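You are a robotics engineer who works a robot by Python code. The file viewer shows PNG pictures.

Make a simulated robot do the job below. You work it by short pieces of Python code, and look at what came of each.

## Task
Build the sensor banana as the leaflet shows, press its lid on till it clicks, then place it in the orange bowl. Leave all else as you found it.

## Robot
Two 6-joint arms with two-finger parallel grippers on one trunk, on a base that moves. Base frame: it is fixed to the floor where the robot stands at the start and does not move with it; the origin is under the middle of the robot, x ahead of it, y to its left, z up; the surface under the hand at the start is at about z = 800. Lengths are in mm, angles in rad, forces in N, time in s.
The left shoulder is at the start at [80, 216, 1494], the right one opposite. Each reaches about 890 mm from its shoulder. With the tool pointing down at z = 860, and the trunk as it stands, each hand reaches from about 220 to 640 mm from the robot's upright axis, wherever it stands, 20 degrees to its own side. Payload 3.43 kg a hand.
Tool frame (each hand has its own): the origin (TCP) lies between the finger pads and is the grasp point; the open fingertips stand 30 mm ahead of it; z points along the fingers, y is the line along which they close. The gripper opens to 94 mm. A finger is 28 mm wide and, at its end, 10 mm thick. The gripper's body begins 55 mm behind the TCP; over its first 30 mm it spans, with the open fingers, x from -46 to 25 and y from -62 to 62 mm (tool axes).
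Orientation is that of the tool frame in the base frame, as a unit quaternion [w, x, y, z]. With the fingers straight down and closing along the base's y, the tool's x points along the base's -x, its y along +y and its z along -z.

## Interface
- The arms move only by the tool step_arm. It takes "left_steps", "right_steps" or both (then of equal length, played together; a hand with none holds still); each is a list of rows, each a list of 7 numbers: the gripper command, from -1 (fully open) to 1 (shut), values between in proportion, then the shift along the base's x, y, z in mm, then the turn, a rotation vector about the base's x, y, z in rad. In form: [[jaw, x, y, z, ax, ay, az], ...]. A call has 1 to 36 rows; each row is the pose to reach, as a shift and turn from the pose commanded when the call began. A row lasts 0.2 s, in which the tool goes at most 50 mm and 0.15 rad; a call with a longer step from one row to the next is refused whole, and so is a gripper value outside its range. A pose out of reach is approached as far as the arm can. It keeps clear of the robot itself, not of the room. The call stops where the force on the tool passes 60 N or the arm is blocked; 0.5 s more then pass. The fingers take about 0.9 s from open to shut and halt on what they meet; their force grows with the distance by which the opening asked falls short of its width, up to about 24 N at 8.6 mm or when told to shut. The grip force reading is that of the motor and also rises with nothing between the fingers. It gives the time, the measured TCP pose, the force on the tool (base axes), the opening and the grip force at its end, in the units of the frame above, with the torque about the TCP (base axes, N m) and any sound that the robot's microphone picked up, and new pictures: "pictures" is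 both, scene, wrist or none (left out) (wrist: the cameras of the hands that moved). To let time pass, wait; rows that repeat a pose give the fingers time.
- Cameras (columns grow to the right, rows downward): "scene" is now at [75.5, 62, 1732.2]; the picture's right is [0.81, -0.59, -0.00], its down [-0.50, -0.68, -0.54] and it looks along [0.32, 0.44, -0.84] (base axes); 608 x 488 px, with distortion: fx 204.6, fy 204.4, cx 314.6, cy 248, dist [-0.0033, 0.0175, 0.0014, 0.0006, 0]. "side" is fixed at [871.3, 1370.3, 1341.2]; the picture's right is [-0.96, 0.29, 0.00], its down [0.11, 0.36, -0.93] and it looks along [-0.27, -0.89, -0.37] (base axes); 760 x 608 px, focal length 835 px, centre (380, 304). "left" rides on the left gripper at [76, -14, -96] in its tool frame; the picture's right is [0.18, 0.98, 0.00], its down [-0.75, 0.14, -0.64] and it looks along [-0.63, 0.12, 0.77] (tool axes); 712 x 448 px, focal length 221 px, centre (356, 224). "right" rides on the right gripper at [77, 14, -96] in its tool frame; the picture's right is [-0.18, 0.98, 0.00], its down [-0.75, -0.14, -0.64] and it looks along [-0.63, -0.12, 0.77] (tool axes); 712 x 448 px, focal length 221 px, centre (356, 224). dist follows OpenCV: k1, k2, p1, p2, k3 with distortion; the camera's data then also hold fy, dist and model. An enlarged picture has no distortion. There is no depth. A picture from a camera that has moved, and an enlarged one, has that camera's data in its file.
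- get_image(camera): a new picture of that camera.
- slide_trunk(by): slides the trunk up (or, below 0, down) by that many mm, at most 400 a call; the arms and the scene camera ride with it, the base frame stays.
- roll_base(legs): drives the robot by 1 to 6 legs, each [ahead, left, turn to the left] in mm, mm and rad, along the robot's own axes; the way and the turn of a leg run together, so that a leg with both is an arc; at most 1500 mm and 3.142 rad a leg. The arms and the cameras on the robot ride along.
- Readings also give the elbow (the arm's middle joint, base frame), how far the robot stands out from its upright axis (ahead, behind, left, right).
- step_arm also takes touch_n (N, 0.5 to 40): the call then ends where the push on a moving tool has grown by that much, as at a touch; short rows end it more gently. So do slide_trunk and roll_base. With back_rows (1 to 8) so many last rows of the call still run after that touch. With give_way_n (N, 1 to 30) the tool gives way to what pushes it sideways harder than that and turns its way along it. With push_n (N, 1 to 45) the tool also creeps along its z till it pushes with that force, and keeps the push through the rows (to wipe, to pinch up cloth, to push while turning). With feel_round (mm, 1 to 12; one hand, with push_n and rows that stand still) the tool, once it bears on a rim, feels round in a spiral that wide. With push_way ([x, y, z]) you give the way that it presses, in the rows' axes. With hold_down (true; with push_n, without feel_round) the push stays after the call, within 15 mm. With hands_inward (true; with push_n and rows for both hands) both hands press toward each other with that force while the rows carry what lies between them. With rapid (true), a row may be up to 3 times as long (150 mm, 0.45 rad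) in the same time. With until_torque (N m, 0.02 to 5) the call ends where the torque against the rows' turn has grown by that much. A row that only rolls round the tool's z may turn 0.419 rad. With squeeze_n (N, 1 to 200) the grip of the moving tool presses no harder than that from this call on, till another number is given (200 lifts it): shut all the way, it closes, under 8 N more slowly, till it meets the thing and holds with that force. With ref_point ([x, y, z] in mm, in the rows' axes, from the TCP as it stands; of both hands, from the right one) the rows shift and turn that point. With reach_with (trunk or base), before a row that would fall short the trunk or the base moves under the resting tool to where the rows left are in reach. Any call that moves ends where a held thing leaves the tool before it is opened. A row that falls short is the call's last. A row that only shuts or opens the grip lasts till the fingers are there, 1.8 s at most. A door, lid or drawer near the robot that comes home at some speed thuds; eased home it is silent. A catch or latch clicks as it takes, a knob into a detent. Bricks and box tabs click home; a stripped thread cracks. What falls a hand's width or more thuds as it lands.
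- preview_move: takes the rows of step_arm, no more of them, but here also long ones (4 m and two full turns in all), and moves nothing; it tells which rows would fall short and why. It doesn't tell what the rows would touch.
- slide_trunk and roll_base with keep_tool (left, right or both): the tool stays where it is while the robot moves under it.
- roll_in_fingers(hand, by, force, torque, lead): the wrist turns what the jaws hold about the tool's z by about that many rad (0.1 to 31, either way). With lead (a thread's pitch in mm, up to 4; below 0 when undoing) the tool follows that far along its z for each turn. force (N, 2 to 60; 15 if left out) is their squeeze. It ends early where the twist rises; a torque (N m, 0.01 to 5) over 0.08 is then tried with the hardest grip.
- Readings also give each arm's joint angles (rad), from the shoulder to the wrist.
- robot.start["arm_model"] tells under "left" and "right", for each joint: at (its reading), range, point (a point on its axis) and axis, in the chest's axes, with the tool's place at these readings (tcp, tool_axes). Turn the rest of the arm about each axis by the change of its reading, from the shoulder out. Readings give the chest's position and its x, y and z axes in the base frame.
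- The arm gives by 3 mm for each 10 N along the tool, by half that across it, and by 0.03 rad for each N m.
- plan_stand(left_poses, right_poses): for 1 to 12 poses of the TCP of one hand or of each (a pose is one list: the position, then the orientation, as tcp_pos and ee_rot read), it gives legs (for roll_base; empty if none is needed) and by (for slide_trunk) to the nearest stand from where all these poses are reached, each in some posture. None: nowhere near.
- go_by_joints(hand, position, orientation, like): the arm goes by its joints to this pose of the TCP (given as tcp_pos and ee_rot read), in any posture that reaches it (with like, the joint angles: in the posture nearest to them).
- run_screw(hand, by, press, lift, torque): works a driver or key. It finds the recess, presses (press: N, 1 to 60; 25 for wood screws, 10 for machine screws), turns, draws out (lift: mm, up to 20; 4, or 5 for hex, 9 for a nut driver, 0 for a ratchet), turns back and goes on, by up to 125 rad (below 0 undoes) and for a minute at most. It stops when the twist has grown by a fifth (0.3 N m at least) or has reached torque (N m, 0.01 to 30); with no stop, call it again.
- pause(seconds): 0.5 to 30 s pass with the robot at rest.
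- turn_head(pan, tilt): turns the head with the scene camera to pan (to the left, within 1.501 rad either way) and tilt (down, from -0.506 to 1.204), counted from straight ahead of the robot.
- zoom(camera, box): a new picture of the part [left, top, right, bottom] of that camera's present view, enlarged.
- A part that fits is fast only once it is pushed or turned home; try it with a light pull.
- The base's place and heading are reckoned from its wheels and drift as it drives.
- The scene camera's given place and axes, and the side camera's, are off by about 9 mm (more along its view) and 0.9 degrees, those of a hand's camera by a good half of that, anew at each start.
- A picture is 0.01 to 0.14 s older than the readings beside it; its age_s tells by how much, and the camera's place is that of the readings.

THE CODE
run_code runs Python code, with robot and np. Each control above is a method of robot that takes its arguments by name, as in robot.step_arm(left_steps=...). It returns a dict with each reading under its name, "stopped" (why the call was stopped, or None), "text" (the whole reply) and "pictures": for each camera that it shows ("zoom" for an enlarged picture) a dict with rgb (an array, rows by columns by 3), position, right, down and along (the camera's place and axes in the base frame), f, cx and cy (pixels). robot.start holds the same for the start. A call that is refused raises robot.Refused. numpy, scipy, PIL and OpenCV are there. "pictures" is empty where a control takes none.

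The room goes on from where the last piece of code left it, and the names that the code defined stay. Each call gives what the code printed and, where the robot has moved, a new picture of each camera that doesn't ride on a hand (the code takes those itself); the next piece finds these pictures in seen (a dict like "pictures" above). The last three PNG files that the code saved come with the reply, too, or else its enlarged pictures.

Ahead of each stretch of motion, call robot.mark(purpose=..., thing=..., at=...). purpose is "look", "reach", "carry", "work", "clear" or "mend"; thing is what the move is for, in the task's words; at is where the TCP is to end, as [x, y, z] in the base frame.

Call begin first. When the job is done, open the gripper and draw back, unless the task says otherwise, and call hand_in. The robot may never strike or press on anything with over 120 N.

Request:
begin()

```text
The code runs in /workdir/runs/start0.
time: 0.0
left_tcp_pos: [325.5, 402.7, 1025.9]
left_ee_rot: [0.001, -0.001, 1.0, 0.0]
left_force: [0.9, -0.3, 0.7]
left_ft_torque: [-0.02, -0.02, -0.04]
left_gripper_width: 94.1
left_grip_force: 0.1
left_joint angles: [0.651, -0.087, 0.0, 2.1, 0.002, -2.011, -0.648]
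left_elbow: [85.2, 217.6, 1132.0]
right_tcp_pos: [531.0, 13.8, 1062.4]
right_ee_rot: [0.0, 0.0, 1.0, -0.001]
right_force: [-0.6, 0.3, 0.0]
right_ft_torque: [-0.01, -0.01, -0.01]
right_gripper_width: 94.4
right_grip_force: 0.1
right_joint angles: [-0.471, 0.469, 0.0, 1.473, 0.0, -1.943, 0.471]
right_elbow: [254.5, -127.7, 1186.4]
trunk travel left (down, up): [-826.0, 14.0]
robot x, y, heading: [1.6, 0.8, 0.0]
stands out: [583.0, 332.0, 464.0, 310.0]
chest position: [0.3, 0.2, 1494.2]
chest axes: [[1.0, 0.0, -0.0002], [0.0, 1.0, -0.0001], [0.0002, 0.0001, 1.0]]
head pan, tilt: [0.939, 0.998]
at 0 s; pictures: scene, side
```

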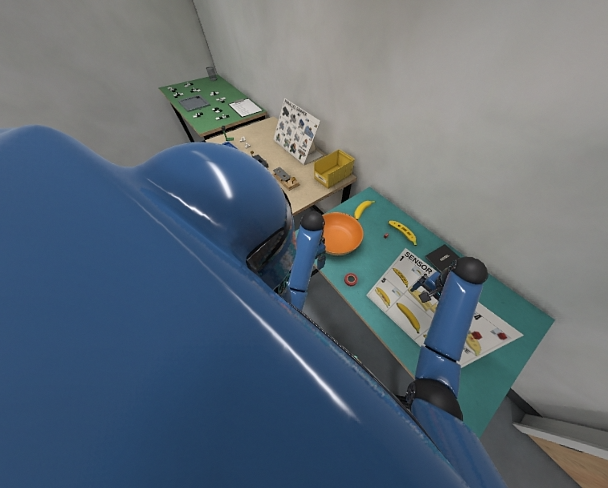

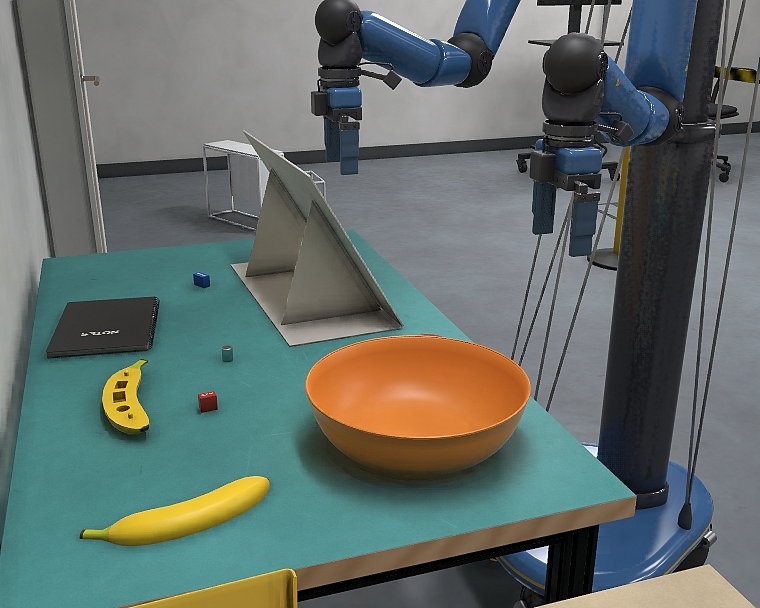

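```python
from PIL import Image
def save(p,name):
    Image.fromarray(p['rgb']).save(name)
print(robot.start.keys())
print({k:{kk:vv for kk,vv in v.items() if kk!='rgb'} for k,v in robot.start['pictures'].items()})
r=robot.zoom(camera='scene',box=[355,235,535,380]); save(r['pictures']['zoom'],'a.png')
r=robot.zoom(camera='scene',box=[310,180,470,300]); save(r['pictures']['zoom'],'b.png')
r=robot.zoom(camera='side',box=[60,250,300,450]); save(r['pictures']['zoom'],'c.png')
print(r['text'])
print(robot.start['arm_model'])
```

```text
dict_keys(['stopped', 'text', 'time', 'left_tcp_pos', 'left_ee_rot', 'left_force', 'left_ft_torque', 'left_gripper_width', 'left_grip_force', 'left_joint angles', 'left_elbow', 'right_tcp_pos', 'right_ee_rot', 'right_force', 'right_ft_torque', 'right_gripper_width', 'right_grip_force', 'right_joint angles', 'right_elbow', 'trunk travel left (down, up)', 'robot x, y, heading', 'stands out', 'chest position', 'chest axes', 'head pan, tilt', 'pictures', 'arm_model'])
{'scene': {'position': array([  75.5,   62. , 1732.2]), 'right': array([ 8.072e-01, -5.903e-01, -1.000e-04]), 'down': array([-0.4965, -0.6788, -0.5411]), 'along': array([ 0.3193,  0.4368, -0.841 ]), 'f': 204.6, 'cx': 314.6, 'cy': 248.0, 'fy': 204.4, 'dist': array([-0.0033,  0.0175,  0.0014,  0.0006,  0.    ]), 'model': 'radial', 'age_s': 0.092}, 'right': {'position': array([ 454. ,   29.1, 1160.2]), 'right': array([ 1.833e-01,  9.831e-01, -1.000e-04]), 'down': array([ 0.7529, -0.1403,  0.643 ]), 'along': array([ 0.632 , -0.1179, -0.7659]), 'f': 220.7, 'cx': 356.0, 'cy': 224.0, 'age_s': 0.089}, 'left': {'position': array([ 249.5,  389.1, 1122.7]), 'right': array([-1.862e-01,  9.825e-01,  4.000e-04]), 'down': array([0.7527, 0.1424, 0.6428]), 'along': array([ 0.6315,  0.1201, -0.7661]),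 'f': 220.7, 'cx': 356.0, 'cy': 224.0, 'age_s': 0.092}, 'side': {'position': array([ 871.3, 1370.3, 1341.2]), 'right': array([-0.9571,  0.2896,  0.    ]), 'down': array([ 0.1079,  0.3565, -0.9281]), 'along': array([-0.2688, -0.8883, -0.3725]), 'f': 835.2, 'cx': 380.0, 'cy': 304.0, 'age_s': 0.092}}
3.04 times; it has an f, cx and cy of its own
{'left': {'at': [0.65066, -0.08796, 0.0, 2.09928, 0.00105, -2.0101, -0.64822], 'range': [[-1.8675, 1.8675], [-1.15192, 2.16421], [0.0, 0.0], [0.03491, 2.56563], [-2.86234, 2.86234], [-2.00713, 2.00713], [-3.00197, 3.00197]], 'point': [[79.7, 215.5, 102.1], [79.7, 215.5, 0.2], [72.1, 209.7, -108.1], [83.8, 218.6, -364.0], [169.5, 283.8, -354.2], [324.9, 402.1, -262.1], [325.0, 402.1, -332.1]], 'axis': [[-0.0002, -0.0001, 1.0], [0.6057, -0.7957, 0.0001], [0.0, 0.0, 0.0], [0.6057, -0.7957, 0.0001], [-0.7197, -0.5478, -0.4266], [0.6053, -0.796, 0.001], [-0.0017, -0.0001, 1.0]], 'slides': [False, False, False, False, False, False, False], 'tcp': [325.2, 402.1, -467.1], 'tool_axes': [[-1.0, -0.0019, -0.0017], [-0.0019, 1.0, 0.0001], [0.0017, 0.0001, -1.0]]}, 'right': {'at': [-0.47037, 0.47002, 0.0, 1.47306, -0.00017, -1.94308, 0.47037], 'range': [[-1.8675, 1.8675], [-1.15192, 2.16421], [0.0, 0.0], [0.03491, 2.56563], [-2.86234, 2.86234], [-2.00713, 2.00713], [-3.00197, 3.00197]], 'point': [[79.7, -215.8, 102.1], [79.7, -215.7, 0.2], [123.6, -193.4, -96.7], [255.5, -126.4, -306.1], [351.9, -77.4, -303.6], [531.2, 13.8, -225.0], [531.2, 13.8, -295.0]], 'axis': [[0.0002, 0.0001, -1.0], [0.4532, -0.8914, 0.0], [0.0, 0.0, 0.0], [0.4532, -0.8914, 0.0], [0.8302, 0.4222, 0.364], [0.4532, -0.8914, 0.0001], [0.0003, 0.0, -1.0]], 'slides': [False, False, False, False, False, False, False], 'tcp': [531.2, 13.8, -430.0], 'tool_axes': [[-1.0, 0.0, -0.0003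], [0.0, 1.0, 0.0], [0.0003, 0.0, -1.0]]}}
at 0 s; pictures: a.png, b.png, c.png
```

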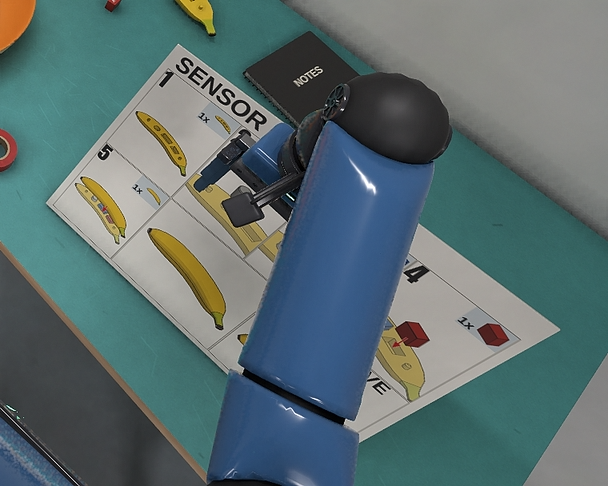

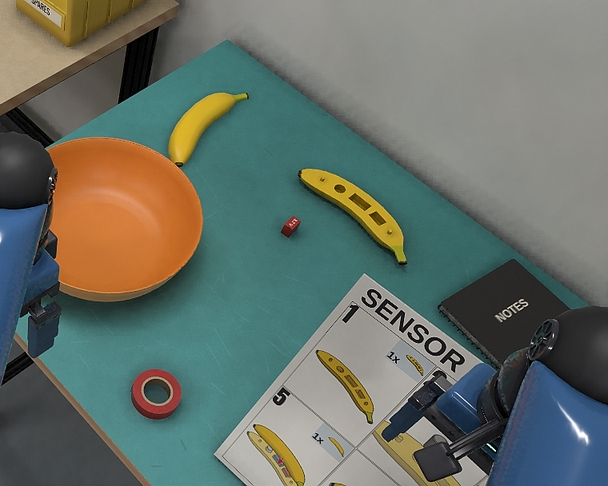

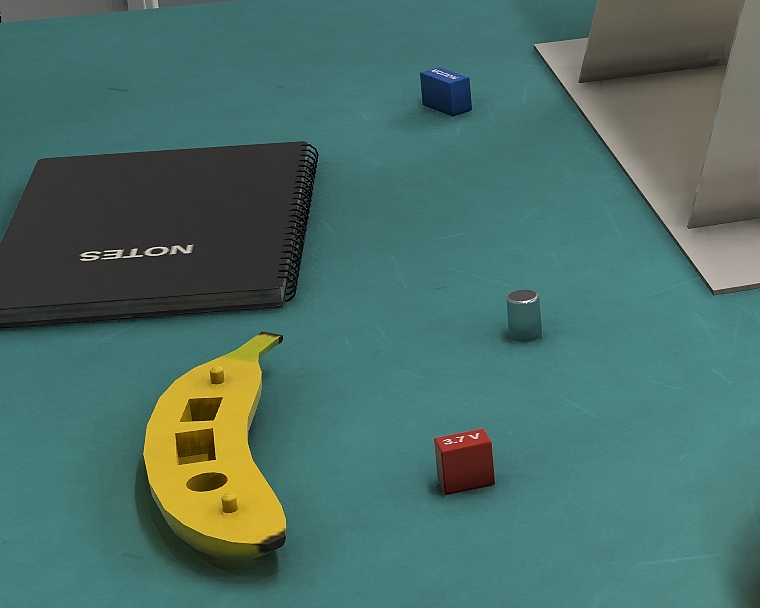

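```python
r=robot.get_image(camera='right'); save(r['pictures']['right'],'a.png')
r=robot.get_image(camera='left'); save(r['pictures']['left'],'b.png')
r=robot.zoom(camera='scene',box=[360,245,460,345]); save(r['pictures']['zoom'],'c.png')
```

```text
at 0 s; pictures: a.png, b.png, c.png
```

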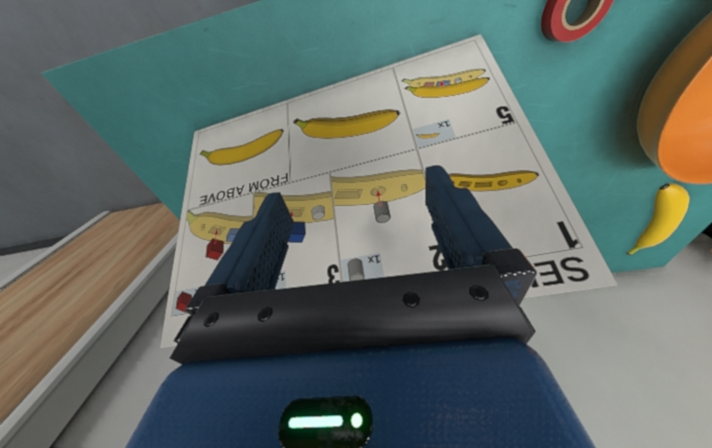

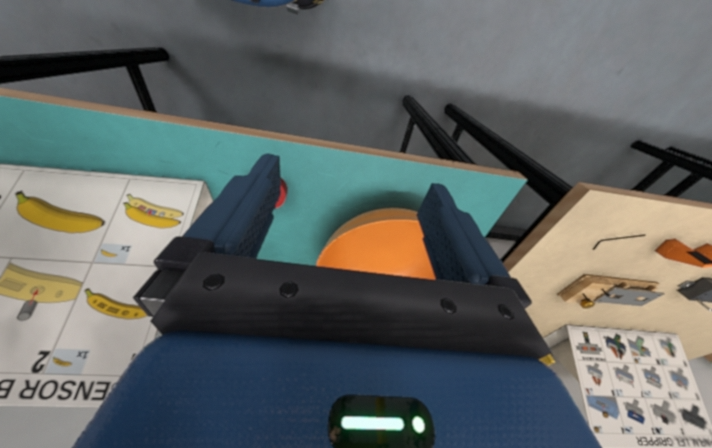

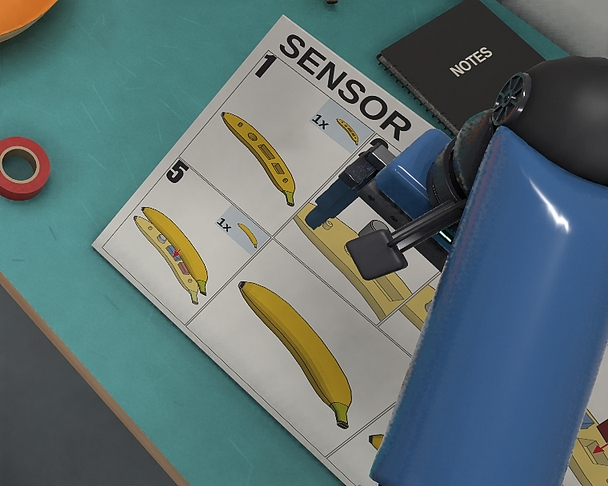

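```python
def zs(cam,box,name,rot=False):
    r=robot.zoom(camera=cam,box=box); p=r['pictures']['zoom']
    im=Image.fromarray(p['rgb'])
    if rot: im=im.rotate(180)
    im.save(name); return p
zs('right',[170,160,350,300],'a.png',True)
zs('right',[310,150,470,290],'b.png',True)
zs('right',[390,45,520,150],'c.png',True)
```

```text
at 0 s; pictures: a.png, b.png, c.png
```

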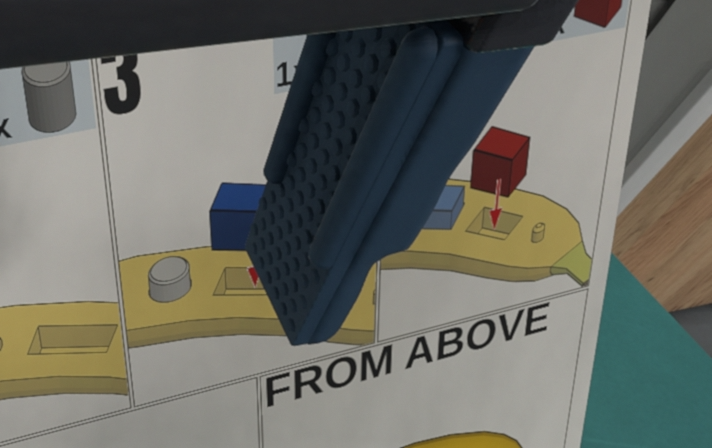

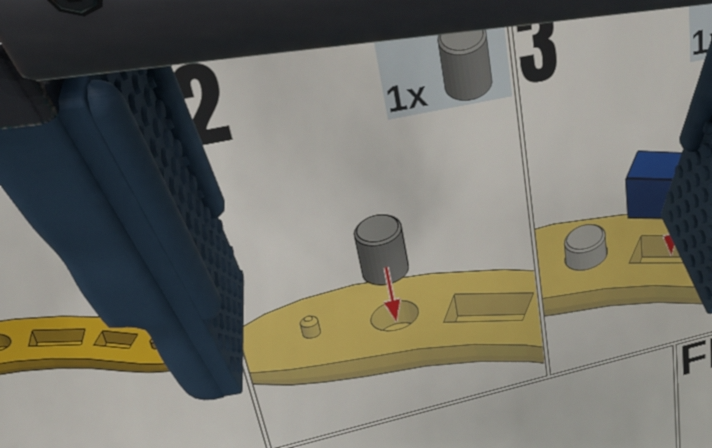

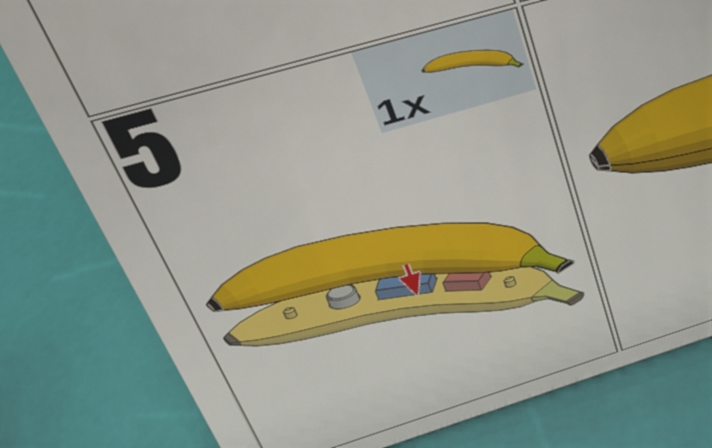

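```python
import cv2
def ray(p,u,v):
    x=(u-p['cx'])/p['f']; y=(v-p['cy'])/p.get('fy',p['f'])
    if 'dist' in p and p['dist'] is not None and np.any(p['dist']):
        K=np.array([[p['f'],0,p['cx']],[0,p.get('fy',p['f']),p['cy']],[0,0,1.]])
        x,y=cv2.undistortPoints(np.array([[[u,v]]],float),K,np.array(p['dist']))[0,0]
    d=np.array(p['along'])+x*np.array(p['right'])+y*np.array(p['down'])
    return np.array(p['position'],float),d/np.linalg.norm(d)
def onz(p,u,v,z):
    o,d=ray(p,u,v); return o+d*(z-o[2])/d[2]
def proj(p,P):
    q=np.asarray(P,float)-p['position']; 
    z=q@p['along']; return np.stack([p['cx']+p['f']*(q@p['right'])/z, p['cy']+p.get('fy',p['f'])*(q@p['down'])/z],-1)
def tri(obs):
    A=np.zeros((3,3));b=np.zeros(3)
    for p,u,v in obs:
        o,d=ray(p,u,v);M=np.eye(3)-np.outer(d,d);A+=M;b+=M@o
    X=np.linalg.solve(A,b)
    return X,[round(float(np.linalg.norm(np.cross(X-ray(p,u,v)[0],ray(p,u,v)[1]))),2) for p,u,v in obs]
np.set_printoptions(precision=2,suppress=True,linewidth=150)
S1=zs('side',[80,345,200,445],'a.png')
C1=zs('scene',[375,210,430,255],'b.png')
S2=zs('side',[60,460,290,560],'c.png')
for p in (S1,C1,S2): print(p['f'],p['cx'],p['cy'],p['rgb'].shape,p['along'])
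```

```text
5078.2 1839.2 -249.3 (608, 760, 3) [-0.27 -0.89 -0.37]
2206.8 -643.0 411.1 (486, 608, 3) [ 0.32  0.44 -0.84]
2759.9 1057.4 -376.7 (608, 760, 3) [-0.27 -0.89 -0.37]
at 0 s; pictures: a.png, b.png, c.png
```

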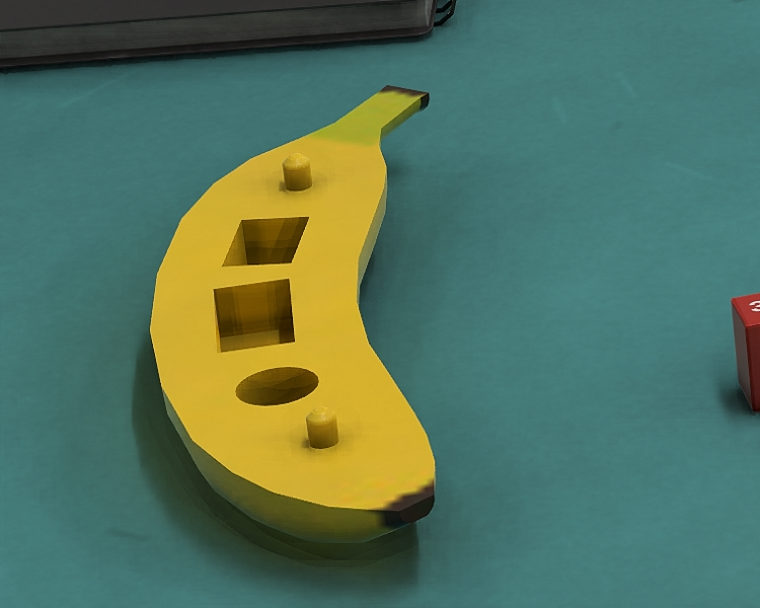

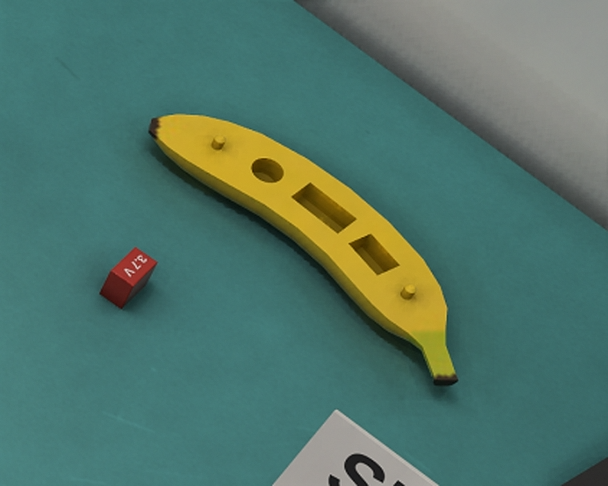

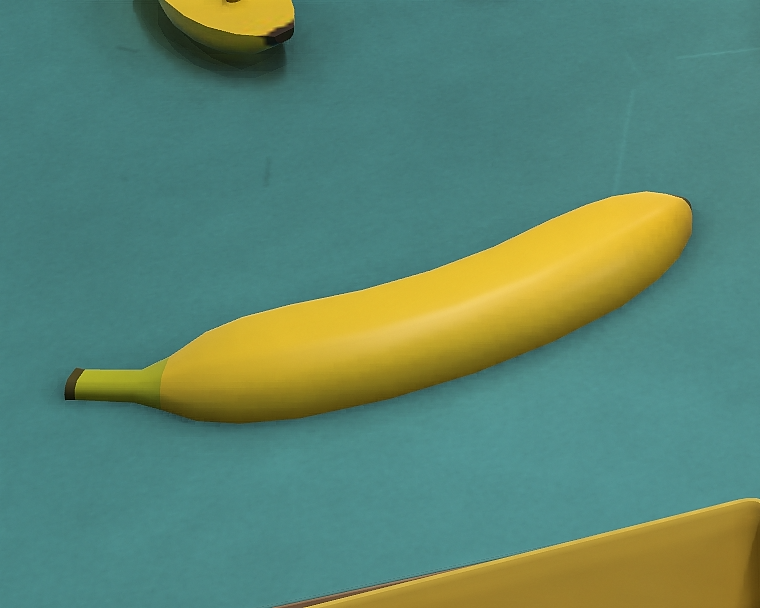

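```python
feat={'pinA':((320,413),(218,141)),'pinB':((296,158),(409,289)),'round':((277,386),(267,170)),
'b1':((219,352),(309,183)),'b2':((295,342),(292,197)),'b3':((289,279),(336,233)),'b4':((214,289),(356,220)),
'r1':((222,266),(370,233)),'r2':((291,263),(349,243)),'r3':((309,217),(378,275)),'r4':((242,220),(400,264)),'stem':((406,90),(445,379))}
for k,(a,b) in feat.items():
    print(k,*tri([(S1,*a),(C1,*b)]))
S=robot.get_image(camera='side')['pictures']['side']; C=robot.get_image(camera='scene')['pictures']['scene']
for k,uv in dict(cyl=(227,360),blue=(202,286),red=(207,410),lidstem=(82,537),lidtip=(268,487),easel1=(290,345),easel2=(402,328),easel3=(231,264),tabcorner=(636,497),tabc2=(42,258)).items():
    print(k,onz(S,*uv,800))
S3=zs('side',[185,330,260,420],'a.png')
S4=zs('side',[170,255,240,305],'b.png')
C2=zs('scene',[310,185,390,260],'c.png')
```

```text
pinA [899.72 401.79 821.96] [6.02, 6.02]
pinB [902.9  277.86 822.23] [5.14, 5.14]
round [909.37 375.03 816.24] [4.93, 4.93]
b1 [920.88 356.02 816.09] [5.07, 5.07]
b2 [905.71 355.05 815.97] [4.54, 4.54]
b3 [906.15 325.45 816.03] [4.87, 4.87]
b4 [921.86 325.08 815.67] [5.01, 5.01]
r1 [920.26 314.99 816.15] [4.77, 4.77]
r2 [905.93 317.15 816.04] [4.44, 4.44]
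r3 [901.77 294.71 815.86] [4.31, 4.31]
r4 [916.21 292.59 816.2 ] [4.29, 4.29]
stem [878.24 232.55 815.52] [4.42, 4.42]
cyl [763.95 228.16 800.  ]
blue [ 768.21 -100.09  800.  ]
red [808.54 373.49 800.  ]
lidstem [959.41 605.6  800.  ]
lidtip [761.52 572.37 800.  ]
easel1 [663.7  202.61 800.  ]
easel2 [476.88 190.16 800.  ]
easel3 [ 701.01 -208.57  800.  ]
tabcorner [375.96 709.07 800.  ]
tabc2 [1060.9 -356.   800. ]
at 0 s; pictures: a.png, b.png, c.png
```

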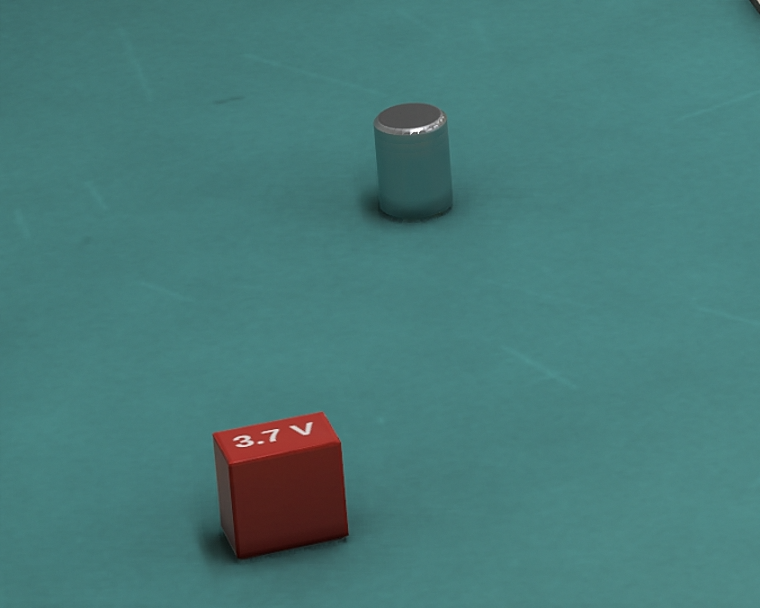

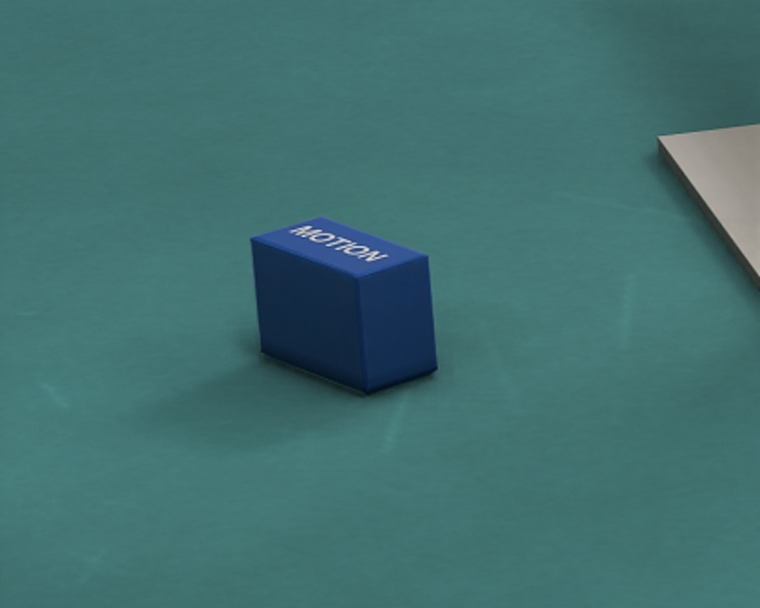

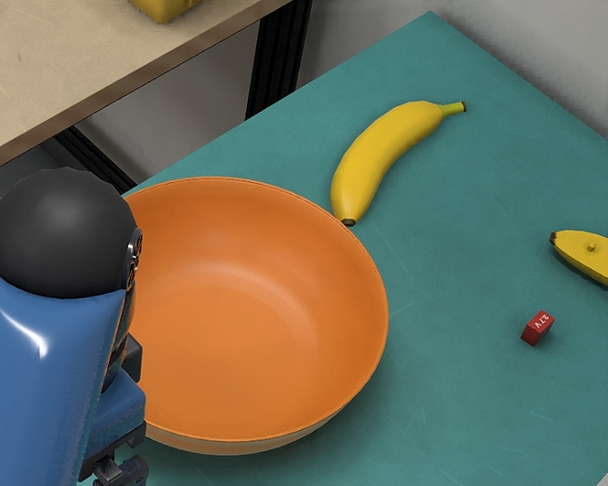

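```python
S5=zs('side',[440,0,760,608],'a.png')
S6=zs('side',[210,110,440,360],'b.png')
C3=zs('scene',[280,160,580,460],'c.png')
for k,uv in dict(tabFL=(372,187),tabFR=(554,320),edge1=(322,275),edge2=(415,372),edge3=(480,436),tape=(351,281),leafBL=(366,296)).items():
    print(k,onz(C,*uv,800))
for k,uv in dict(e1=(636,497),e2=(470,340),e3=(355,231)).items(): print(k,onz(S,*uv,800))
print(tri([(C,408,248),(S,316,202)]), tri([(C,524,335),(S,245,131)]))
```

```text
tabFL [1028.08  712.46  800.  ]
tabFR [1044.61 -358.67  800.  ]
edge1 [364.55 394.91 800.  ]
edge2 [ 406.05 -145.18  800.  ]
edge3 [ 434.61 -380.66  800.  ]
tape [459.84 285.32 800.  ]
leafBL [465.99 186.73 800.  ]
e1 [375.96 709.07 800.  ]
e2 [389.43 265.97 800.  ]
e3 [ 407.73 -353.58  800.  ]
(array([ 628.54,  204.34, 1033.97]), [14.66, 14.66]) (array([ 657.37, -212.97, 1058.52]), [0.26, 0.26])
at 0 s; pictures: a.png, b.png, c.png
```

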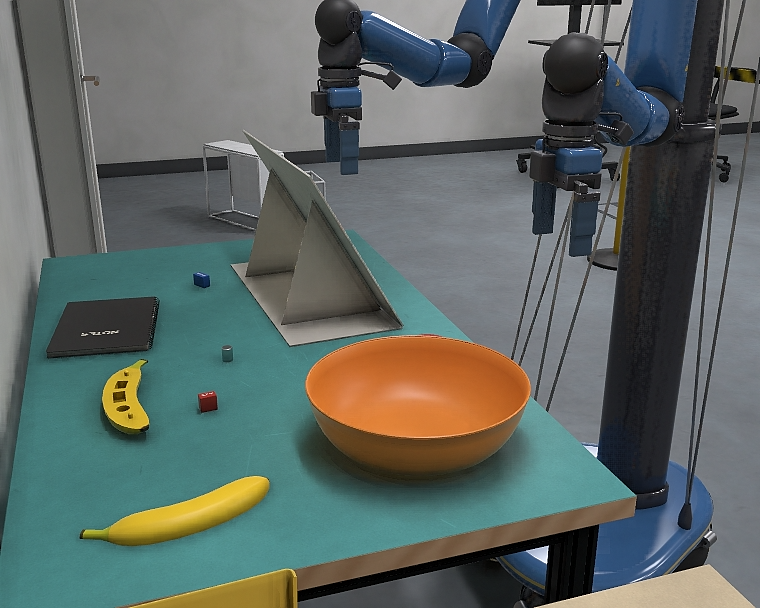

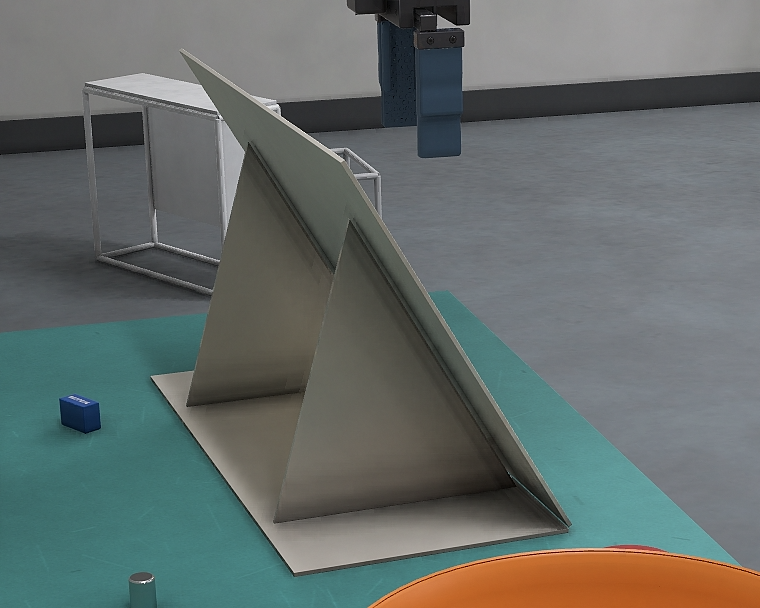

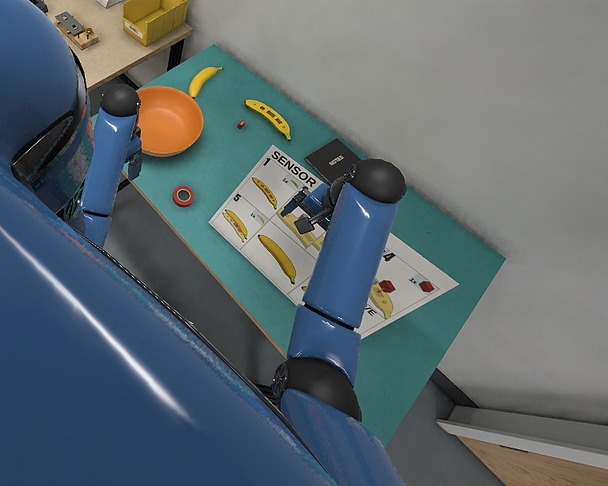

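```python
print('leaf top L',tri([(C3,273,145),(S6,343,163)]),'R',tri([(C3,459,285),(S6,183,50)]))
for z in (820,822,824):
    B=np.array([onz(S4,*uv,z) for uv in [(251,238),(322,217),(428,256),(359,277)]]); print(z,B.mean(0),np.linalg.norm(B-np.roll(B,1,0),axis=1))
Bb=np.array([onz(S4,*uv,800) for uv in [(262,352),(366,394),(438,371)]]);print(Bb,np.linalg.norm(np.diff(Bb,axis=0),axis=1))
Rb=np.array([onz(S3,*uv,800) for uv in [(238,558),(348,537)]]);print(Rb,np.linalg.norm(np.diff(Rb,axis=0),axis=1))
R_=np.array([onz(S3,*uv,821) for uv in [(213,433),(324,412),(341,441),(230,462)]]);print(R_,np.linalg.norm(R_-np.roll(R_,1,0),axis=1))
print(onz(S3,416,205,800),onz(S3,410,117,821))
zs('side',[480,280,760,608],'a.png')
zs('side',[480,0,760,300],'b.png')
zs('left',[200,0,400,100],'c.png')
for z in (100,200,300,800,1100,1400): print(z,proj(S,[0,0,z]))
q=[0,0,1,0]
print(robot.plan_stand(left_poses=[[764,228,845]+q,[910,340,850]+q,[860,600,835]+q,[768,-100,845]+q])['text'])
```

```text
leaf top L (array([ 621.21,  200.86, 1059.44]), [2.95, 2.95]) R (array([ 657.74, -213.97, 1057.89]), [1.61, 1.61])
820 [ 767.36 -105.63  820.  ] [29.32 14.49 29.25 14.1 ]
822 [767.76 -99.97 822.  ] [29.21 14.44 29.13 14.04]
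824 [768.15 -94.31 824.  ] [29.09 14.38 29.02 13.99]
[[ 781.28 -112.7   800.  ]
 [ 766.4   -87.17  800.  ]
 [ 753.62  -94.75  800.  ]] [29.55 14.86]
[[816.2  378.42 800.  ]
 [794.75 376.19 800.  ]] [21.57]
[[818.07 365.32 821.  ]
 [796.36 362.77 821.  ]
 [794.56 375.88 821.  ]
 [816.07 378.31 821.  ]] [13.14 21.86 13.23 21.65]
[762.9  229.68 800.  ] [762.7  228.95 821.  ]
100 [570.75 552.51]
200 [574.53 516.13]
300 [578.47 478.28]
800 [600.84 263.46]
1100 [616.85 109.64]
1400 [635.36 -68.22]
legs: [[225.0, 225.0, 0.0], [0.0, 0.0, -1.047]]
by: -100.0
at 0 s; pictures: scene, side, a.png, b.png, c.png
```

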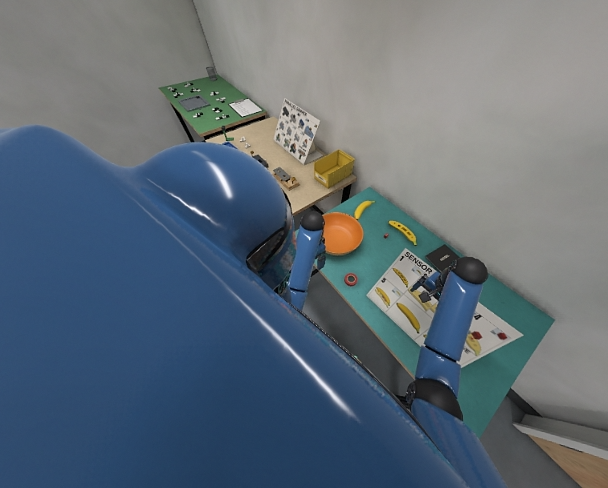

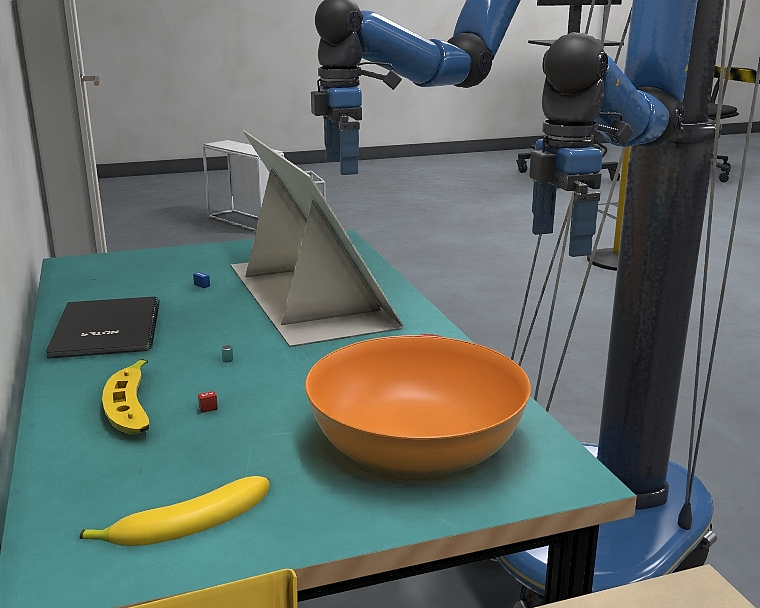

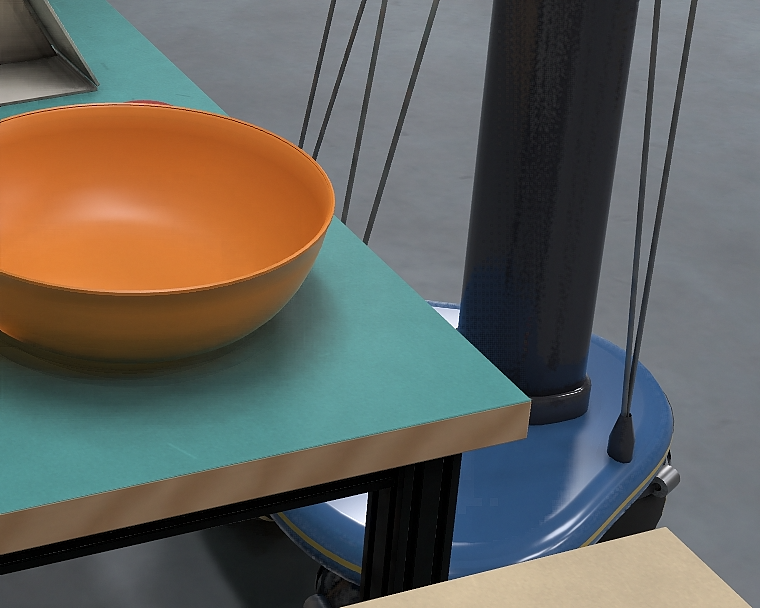

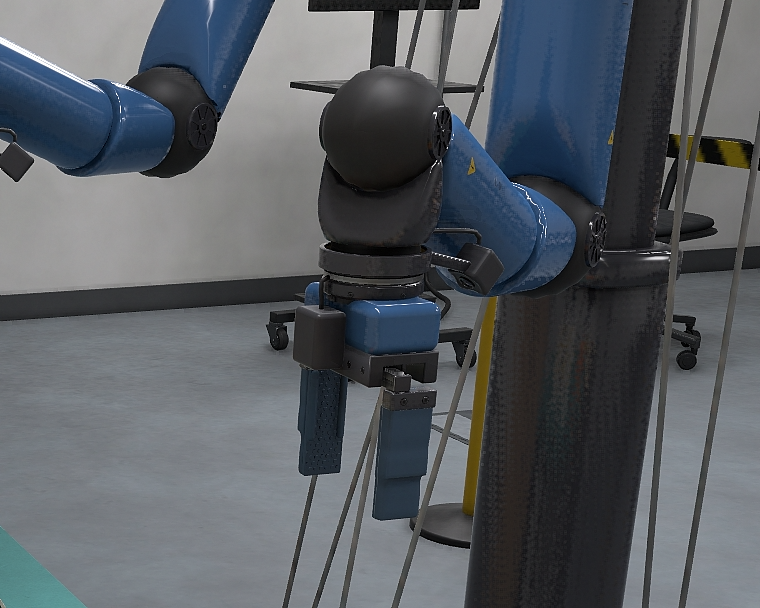

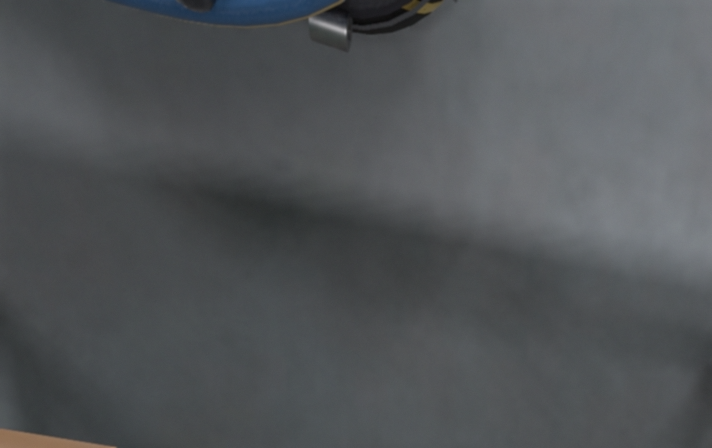

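```python
def plane(p,a,b):
    o,d1=ray(p,*a);_,d2=ray(p,*b);n=np.cross(d1,d2);n/=np.linalg.norm(n);return n,n@o
A=plane(S,(529.6,280),(512.9,359.8));B=plane(S,(545.3,280),(519.9,365.2));Cc=plane(S,(557.1,280),(536.1,398.7));D=plane(S,(585.2,280),(548,411))
def line(pl,pr,z):
    n1,c1=pl;n2,c2=pr;n2=n2*[1,-1,1]
    return np.linalg.solve(np.array([n1,n2,[0,0,1]]),[c1,c2,z])
for z in (250,500,700,800,1000,1300): print(z,line(Cc,A,z),line(D,B,z))
for z in (200,250,300):print(onz(S,685,525,z))
print(robot.start['text'])
L0=robot.start['pictures']['left']
print([onz(L0,*uv,250) for uv in [(255,0),(270,7),(295,7)]])
```

```text
250 [189.54  71.83 250.  ] [192.63  80.1  250.  ]
500 [158.81  61.89 500.  ] [137.63  73.97 500.  ]
700 [134.23  53.93 700.  ] [ 93.62  69.07 700.  ]
800 [121.94  49.95 800.  ] [ 71.62  66.62 800.  ]
1000 [  97.36   42.   1000.  ] [  27.61   61.72 1000.  ]
1300 [  60.49   30.07 1300.  ] [ -38.4    54.37 1300.  ]
[-217.62   99.62  200.  ]
[-169.91  155.29  250.  ]
[-122.2   210.96  300.  ]
time: 0.0
left_tcp_pos: [325.5, 402.7, 1025.9]
left_ee_rot: [0.001, -0.001, 1.0, 0.0]
left_force: [0.9, -0.3, 0.7]
left_ft_torque: [-0.02, -0.02, -0.04]
left_gripper_width: 94.1
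left_grip_force: 0.1
left_joint angles: [0.651, -0.087, 0.0, 2.1, 0.002, -2.011, -0.648]
left_elbow: [85.2, 217.6, 1132.0]
right_tcp_pos: [531.0, 13.8, 1062.4]
right_ee_rot: [0.0, 0.0, 1.0, -0.001]
right_force: [-0.6, 0.3, 0.0]
right_ft_torque: [-0.01, -0.01, -0.01]
right_gripper_width: 94.4
right_grip_force: 0.1
right_joint angles: [-0.471, 0.469, 0.0, 1.473, 0.0, -1.943, 0.471]
right_elbow: [254.5, -127.7, 1186.4]
trunk travel left (down, up): [-826.0, 14.0]
robot x, y, heading: [1.6, 0.8, 0.0]
stands out: [583.0, 332.0, 464.0, 310.0]
chest position: [0.3, 0.2, 1494.2]
chest axes: [[1.0, 0.0, -0.0002], [0.0, 1.0, -0.0001], [0.0002, 0.0001, 1.0]]
head pan, tilt: [0.939, 0.998]
[array([220.44,  97.49, 250.  ]), array([227.02, 137.73, 250.  ]), array([213.85, 207.18, 250.  ])]
at 0 s; pictures: none, as the robot has not moved
```

```python
from scipy.spatial.transform import Rotation as Rot
E1=np.array([621,201,1059.]);E2=np.array([658,-214,1058.]);Eb1=np.array([473,190,800.]);Eb2=np.array([510,-225,800.])
uu,vv=np.meshgrid(np.linspace(0,1,43),np.linspace(0,1,16))
LEAF=((E1*(1-uu[...,None])+E2*uu[...,None])*(1-vv[...,None])+(Eb1*(1-uu[...,None])+Eb2*uu[...,None])*vv[...,None]).reshape(-1,3)
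def segd(P,a,b):
    t=np.clip((P-a)@(b-a)/((b-a)@(b-a)),0,1);return np.linalg.norm(P-a-t[:,None]*(b-a),axis=1).min()
def shoulder(x,y,h,z,side=1):
    return np.array([x+79.7*np.cos(h)-side*215.5*np.sin(h),y+79.7*np.sin(h)+side*215.5*np.cos(h),z])
def armclr(Sh,tcp,zax=(0,0,-1)):
    W=np.array(tcp,float)-205*np.array(zax);d=W-Sh;hd=np.hypot(d[0],d[1]);u=np.array([d[0]/hd,d[1]/hd,0]);L=np.linalg.norm(d)
    if L>683: return L,-999
    a=np.arccos((319.6**2+L*L-364.2**2)/(2*319.6*L));el=np.arctan2(-d[2],hd);s=el-a-np.radians(6.65)
    T=W+300*(-u*np.cos(s)+np.array([0,0,np.sin(s)]))
    return L,segd(LEAF,W,T)-42
T={'blue':(768,-100,843),'cyl':(763,229,843),'base':(910,340,850),'lid':(865,585,831)}
for h in (-30,-45,-60,-75):
  for y in (120,160,200,240,280):
    out=[]
    for z in (1508,1450,1400):
        Sh=shoulder(205,y,np.radians(h),z)
        out.append(' '.join('%s %3d/%4d'%(k[:2],*armclr(Sh,v)) for k,v in T.items()))
    print(h,y,Sh[:2],' | '.join(out))
```

```text
-30 120 [381.77 266.78] bl 703/-999 cy 598/   4 ba 699/-999 li 746/-999 | bl 667/  -1 cy 555/   0 ba 663/  81 li 711/-999 | bl 638/ -38 cy 520/   3 ba 635/  56 li 683/-999
-30 160 [381.77 306.78] bl 725/-999 cy 602/  16 ba 696/-999 li 730/-999 | bl 690/-999 cy 559/  14 ba 660/  96 li 694/-999 | bl 662/ -19 cy 524/  17 ba 631/  78 li 665/ 199
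-30 200 [381.77 346.78] bl 748/-999 cy 608/  29 ba 695/-999 li 716/-999 | bl 714/-999 cy 566/  27 ba 659/ 114 li 679/ 238 | bl 687/-999 cy 532/  31 ba 630/ 100 li 650/ 212
-30 240 [381.77 386.78] bl 773/-999 cy 617/  40 ba 697/-999 li 703/-999 | bl 740/-999 cy 576/  38 ba 661/ 133 li 666/ 242 | bl 714/-999 cy 542/  41 ba 632/ 122 li 636/ 230
-30 280 [381.77 426.78] bl 798/-999 cy 629/  50 ba 701/-999 li 693/-999 | bl 766/-999 cy 588/  48 ba 665/ 153 li 655/ 258 | bl 742/-999 cy 555/  50 ba 636/ 142 li 625/ 251
-45 120 [413.74 216.03] bl 661/   8 cy 577/ -13 ba 683/-999 li 750/-999 | bl 622/ -30 cy 532/ -17 ba 646/  42 li 714/-999 | bl 590/ -38 cy 496/ -18 ba 616/  24 li 687/-999
-45 160 [413.74 256.03] bl 681/  31 cy 578/   0 ba 677/ 119 li 731/-999 | bl 643/ -17 cy 533/  -1 ba 639/  58 li 695/-999 | bl 613/ -34 cy 496/   0 ba 610/  47 li 666/ 174
-45 200 [413.74 296.03] bl 702/-999 cy 581/  14 ba 673/ 124 li 714/-999 | bl 666/   1 cy 536/  13 ba 635/  78 li 677/ 210 | bl 637/ -37 cy 500/  16 ba 605/  71 li 647/ 182
-45 240 [413.74 336.03] bl 726/-999 cy 587/  28 ba 671/ 137 li 698/-999 | bl 690/-999 cy 543/  27 ba 634/  99 li 661/ 210 | bl 662/ -15 cy 507/  31 ba 604/  95 li 630/ 198
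-45 280 [413.74 376.03] bl 750/-999 cy 595/  40 ba 672/ 153 li 685/-999 | bl 716/-999 cy 552/  39 ba 635/ 121 li 647/ 223 | bl 689/-999 cy 517/  43 ba 605/ 118 li 616/ 217
-60 120 [431.48 158.73] bl 625/ -10 cy 571/ -24 ba 683/-999 li 769/-999 | bl 584/ -38 cy 525/ -34 ba 646/  21 li 735/-999 | bl 551/ -37 cy 488/ -36 ba 617/  -7 li 708/-999
-60 160 [431.48 198.73] bl 643/   0 cy 567/ -19 ba 673/  98 li 748/-999 | bl 603/ -37 cy 521/ -25 ba 636/  27 li 713/-999 | bl 571/ -33 cy 484/ -27 ba 606/  13 li 685/-999
-60 200 [431.48 238.73] bl 663/  13 cy 567/  -6 ba 666/  96 li 728/-999 | bl 624/ -27 cy 521/  -8 ba 628/  42 li 692/-999 | bl 593/ -40 cy 483/  -7 ba 598/  35 li 663/ 162
-60 240 [431.48 278.73] bl 684/-999 cy 569/   9 ba 661/ 103 li 710/-999 | bl 646/ -13 cy 523/   7 ba 623/  63 li 673/ 194 | bl 616/ -33 cy 486/  11 ba 593/  59 li 643/ 170
-60 280 [431.48 318.73] bl 707/-999 cy 574/  23 ba 659/ 117 li 693/-999 | bl 670/  10 cy 528/  22 ba 620/  87 li 655/ 196 | bl 642/ -33 cy 491/  27 ba 590/  84 li 625/ 185
-75 120 [433.78  98.79] bl 602/ -19 cy 580/ -22 ba 700/-999 li 803/-999 | bl 559/ -35 cy 535/ -34 ba 664/  38 li 770/-999 | bl 524/ -38 cy 499/ -37 ba 635/ -16 li 744/-999
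-75 160 [433.78 138.79] bl 616/ -14 cy 572/ -24 ba 687/-999 li 779/-999 | bl 574/ -38 cy 527/ -34 ba 650/  21 li 745/-999 | bl 540/ -37 cy 490/ -37 ba 621/ -16 li 719/-999
-75 200 [433.78 178.79] bl 633/  -6 cy 567/ -24 ba 676/ 102 li 757/-999 | bl 592/ -38 cy 522/ -33 ba 639/  21 li 722/-999 | bl 559/ -35 cy 484/ -36 ba 609/   2 li 695/-999
-75 240 [433.78 218.79] bl 651/   5 cy 565/ -13 ba 668/  92 li 736/-999 | bl 612/ -33 cy 519/ -17 ba 630/  33 li 701/-999 | bl 580/ -35 cy 482/ -17 ba 600/  24 li 672/ 163
-75 280 [433.78 258.79] bl 672/  22 cy 566/   1 ba 662/  96 li 717/-999 | bl 634/ -21 cy 520/   0 ba 624/  52 li 680/ 203 | bl 603/ -38 cy 482/   1 ba 593/  47 li 651/ 164
at 0 s; pictures: none, as the robot has not moved
```

```python
Le=zs('left',[0,60,560,200],'a.png')
for uv in [(0,90),(140,112),(330,146),(525,178)]: print(uv,onz(L0,*uv,800))
R0=robot.start['pictures']['right']
print('leaf corners by right cam: bottom',onz(R0,481,35,803),onz(R0,196,130,803))
print(tri([(R0,617,285),(C3,273,145),(S6,343,163)]),tri([(R0,161,346),(C3,459,285),(S6,183,50)]))
p0=np.array(robot.start['left_tcp_pos']);Sh=shoulder(1.6,.8,0,1494.2)
for hd in (490,505,512,518,525,540,570):
    tgt=np.array([Sh[0]+hd,Sh[1],843]);L=np.linalg.norm(tgt+[0,0,205]-Sh)
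    r=robot.preview_move(left_steps=[[-1,*(tgt-p0),0,0,0]]);print(hd,round(L),r['text'])
```

```text
(0, 90) [381.94 -43.53 800.  ]
(140, 112) [377.01 119.25 800.  ]
(330, 146) [375.36 374.17 800.  ]
(525, 178) [368.58 691.35 800.  ]
leaf corners by right cam: bottom [478.7  180.77 803.  ] [ 515.31 -235.74  803.  ]
(array([ 623.47,  198.36, 1060.53]), [6.45, 6.29, 0.37]) (array([ 657.14, -214.02, 1061.27]), [4.87, 3.56, 2.82])
490 663 every row is in reach
505 674 every row is in reach
512 679 every row is in reach
518 684 every row is in reach
525 689 left hand would fall short: row 1 (row 1: the arm is stretched; short by 6.0 mm and 0.0 rad; the last pose is in reach with the trunk moved by -100.0 mm; with reach_with the robot looks for a place from which the rows are in reach)
540 700 left hand would fall short: row 1 (row 1: the arm is stretched; short by 19.0 mm and 0.0 rad; the last pose is in reach with the trunk moved by -150.0 mm; with reach_with the robot looks for a place from which the rows are in reach)
570 724 left hand would fall short: row 1 (row 1: the arm is stretched; short by 45.0 mm and 0.0 rad; the last pose is in reach with the trunk moved by -200.0 mm; with reach_with the robot looks for a place from which the rows are in reach)
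at 0 s; pictures: scene, side, a.png
```

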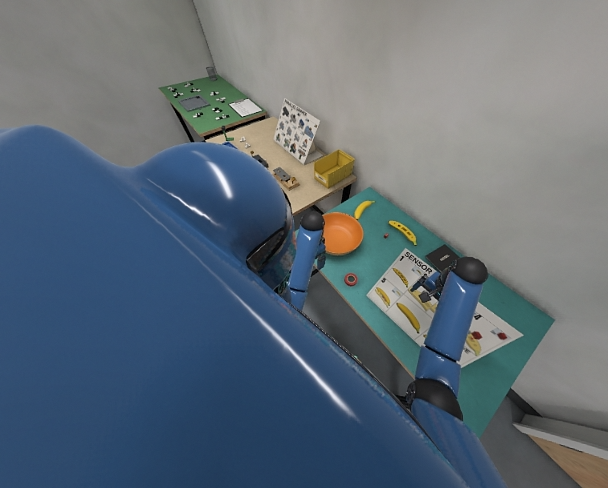

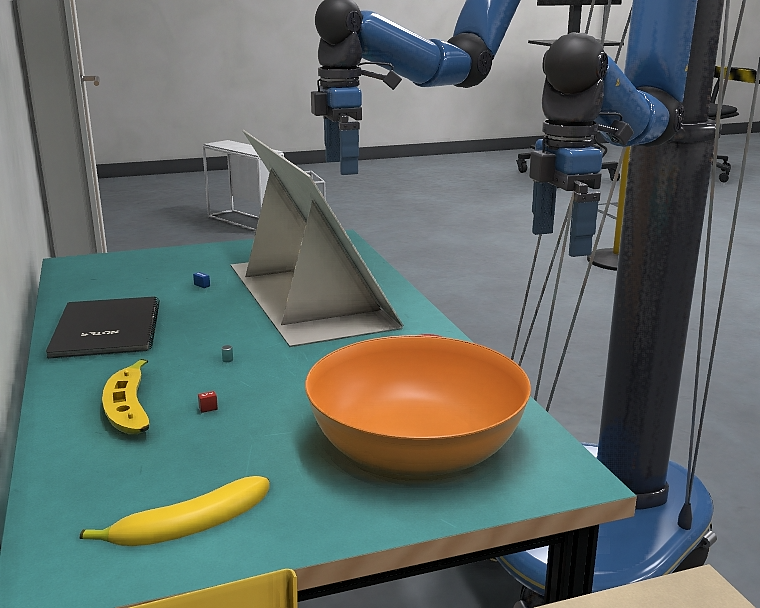

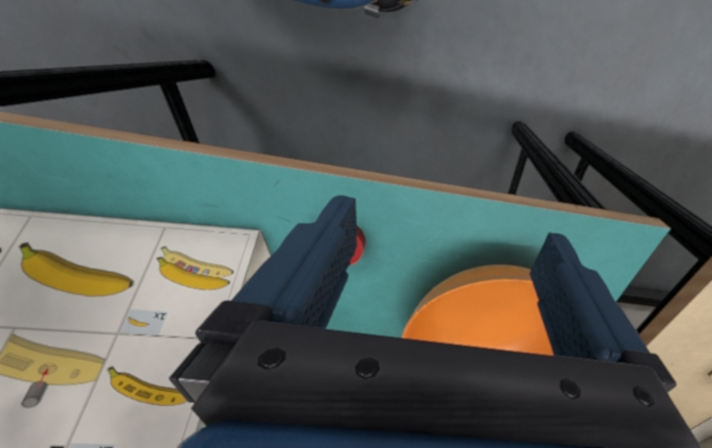

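```python
for h in (-50,-60,-68):
  for y in (260,290,320,350):
    Sh=shoulder(210,y,np.radians(h),0);hd=np.hypot(*(Sh[:2]-[768,-100]));z=min(1508,1048+np.sqrt(678**2-hd**2));Sh[2]=z
    print(h,y,Sh,' '.join('%s %3d/%4d'%(k[:2],*armclr(Sh,v)) for k,v in T.items()))
def arcleg(d,th):
    R=np.array([[np.cos(-th/2),-np.sin(-th/2)],[np.sin(-th/2),np.cos(-th/2)]]);return R@np.array(d)*(th/2)/np.sin(th/2)
th=np.radians(-60);v=arcleg([208,319],th);print(v)
for t in np.linspace(0.0001,1,9):
    a=th*t;R=Rot.from_euler('z',a).as_matrix()[:2,:2];R2=Rot.from_euler('z',a/2).as_matrix()[:2,:2]
    c=R2@v*t*np.sin(a/2)/(a/2)
    print(round(t,2),c,'L',c+R@[324,402],'R',c+R@[530,13])
```

```text
-50 260 [ 426.31  337.47 1437.3 ] bl 678/  16 cy 526/  29 ba 616/  96 li 644/ 199
-50 290 [ 426.31  367.47 1400.72] bl 678/   9 cy 506/  42 ba 595/ 114 li 610/ 209
-50 320 [ 426.31  397.47 1356.97] bl 678/  -2 cy 487/  55 ba 573/ 135 li 575/ 227
-50 350 [ 426.31  427.47 1302.39] bl 678/ -20 cy 466/  68 ba 550/ 159 li 536/ 252
-60 260 [ 436.48  298.73 1484.8 ] bl 678/  26 cy 549/  15 ba 640/  89 li 683/-999
-60 290 [ 436.48  328.73 1455.39] bl 678/  22 cy 531/  26 ba 620/  93 li 652/ 198
-60 320 [ 436.48  358.73 1421.29] bl 678/  15 cy 512/  39 ba 598/ 108 li 619/ 203
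-60 350 [ 436.48  388.73 1381.05] bl 678/   5 cy 493/  51 ba 576/ 129 li 584/ 219
-68 260 [ 439.66  266.83 1508.  ] bl 673/  25 cy 563/   4 ba 657/  94 li 710/-999
-68 290 [ 439.66  296.83 1488.91] bl 678/  28 cy 550/  14 ba 641/  90 li 684/-999
-68 320 [ 439.66  326.83 1459.94] bl 678/  23 cy 532/  26 ba 620/  93 li 653/ 198
-68 350 [ 439.66  356.83 1426.4 ] bl 678/  17 cy 513/  38 ba 599/ 107 li 620/ 201
[ 21.61 398.21]
0.0 [0.   0.04] L [324.04 402.01] R [530.    12.98]
0.13 [ 5.95 49.49] L [379.69 405.73] R [533.11  -6.85]
0.25 [18.31 97.74] L [435.34 402.16] R [533.6  -26.91]
0.38 [ 36.85 143.97] L [490.04 391.35] R [531.47 -46.87]
0.5 [ 61.27 187.38] L [542.87 373.5 ] R [526.75 -66.38]
0.63 [ 91.15 227.24] L [592.92 348.91] R [519.53 -85.11]
0.75 [125.97 262.85] L [639.33 317.99] R [ 509.92 -102.74]
0.88 [165.15 293.61] L [681.31 281.28] R [ 498.1  -118.96]
1.0 [208. 319.] L [718.14 239.41] R [ 484.26 -133.49]
at 0 s; pictures: none, as the robot has not moved
```

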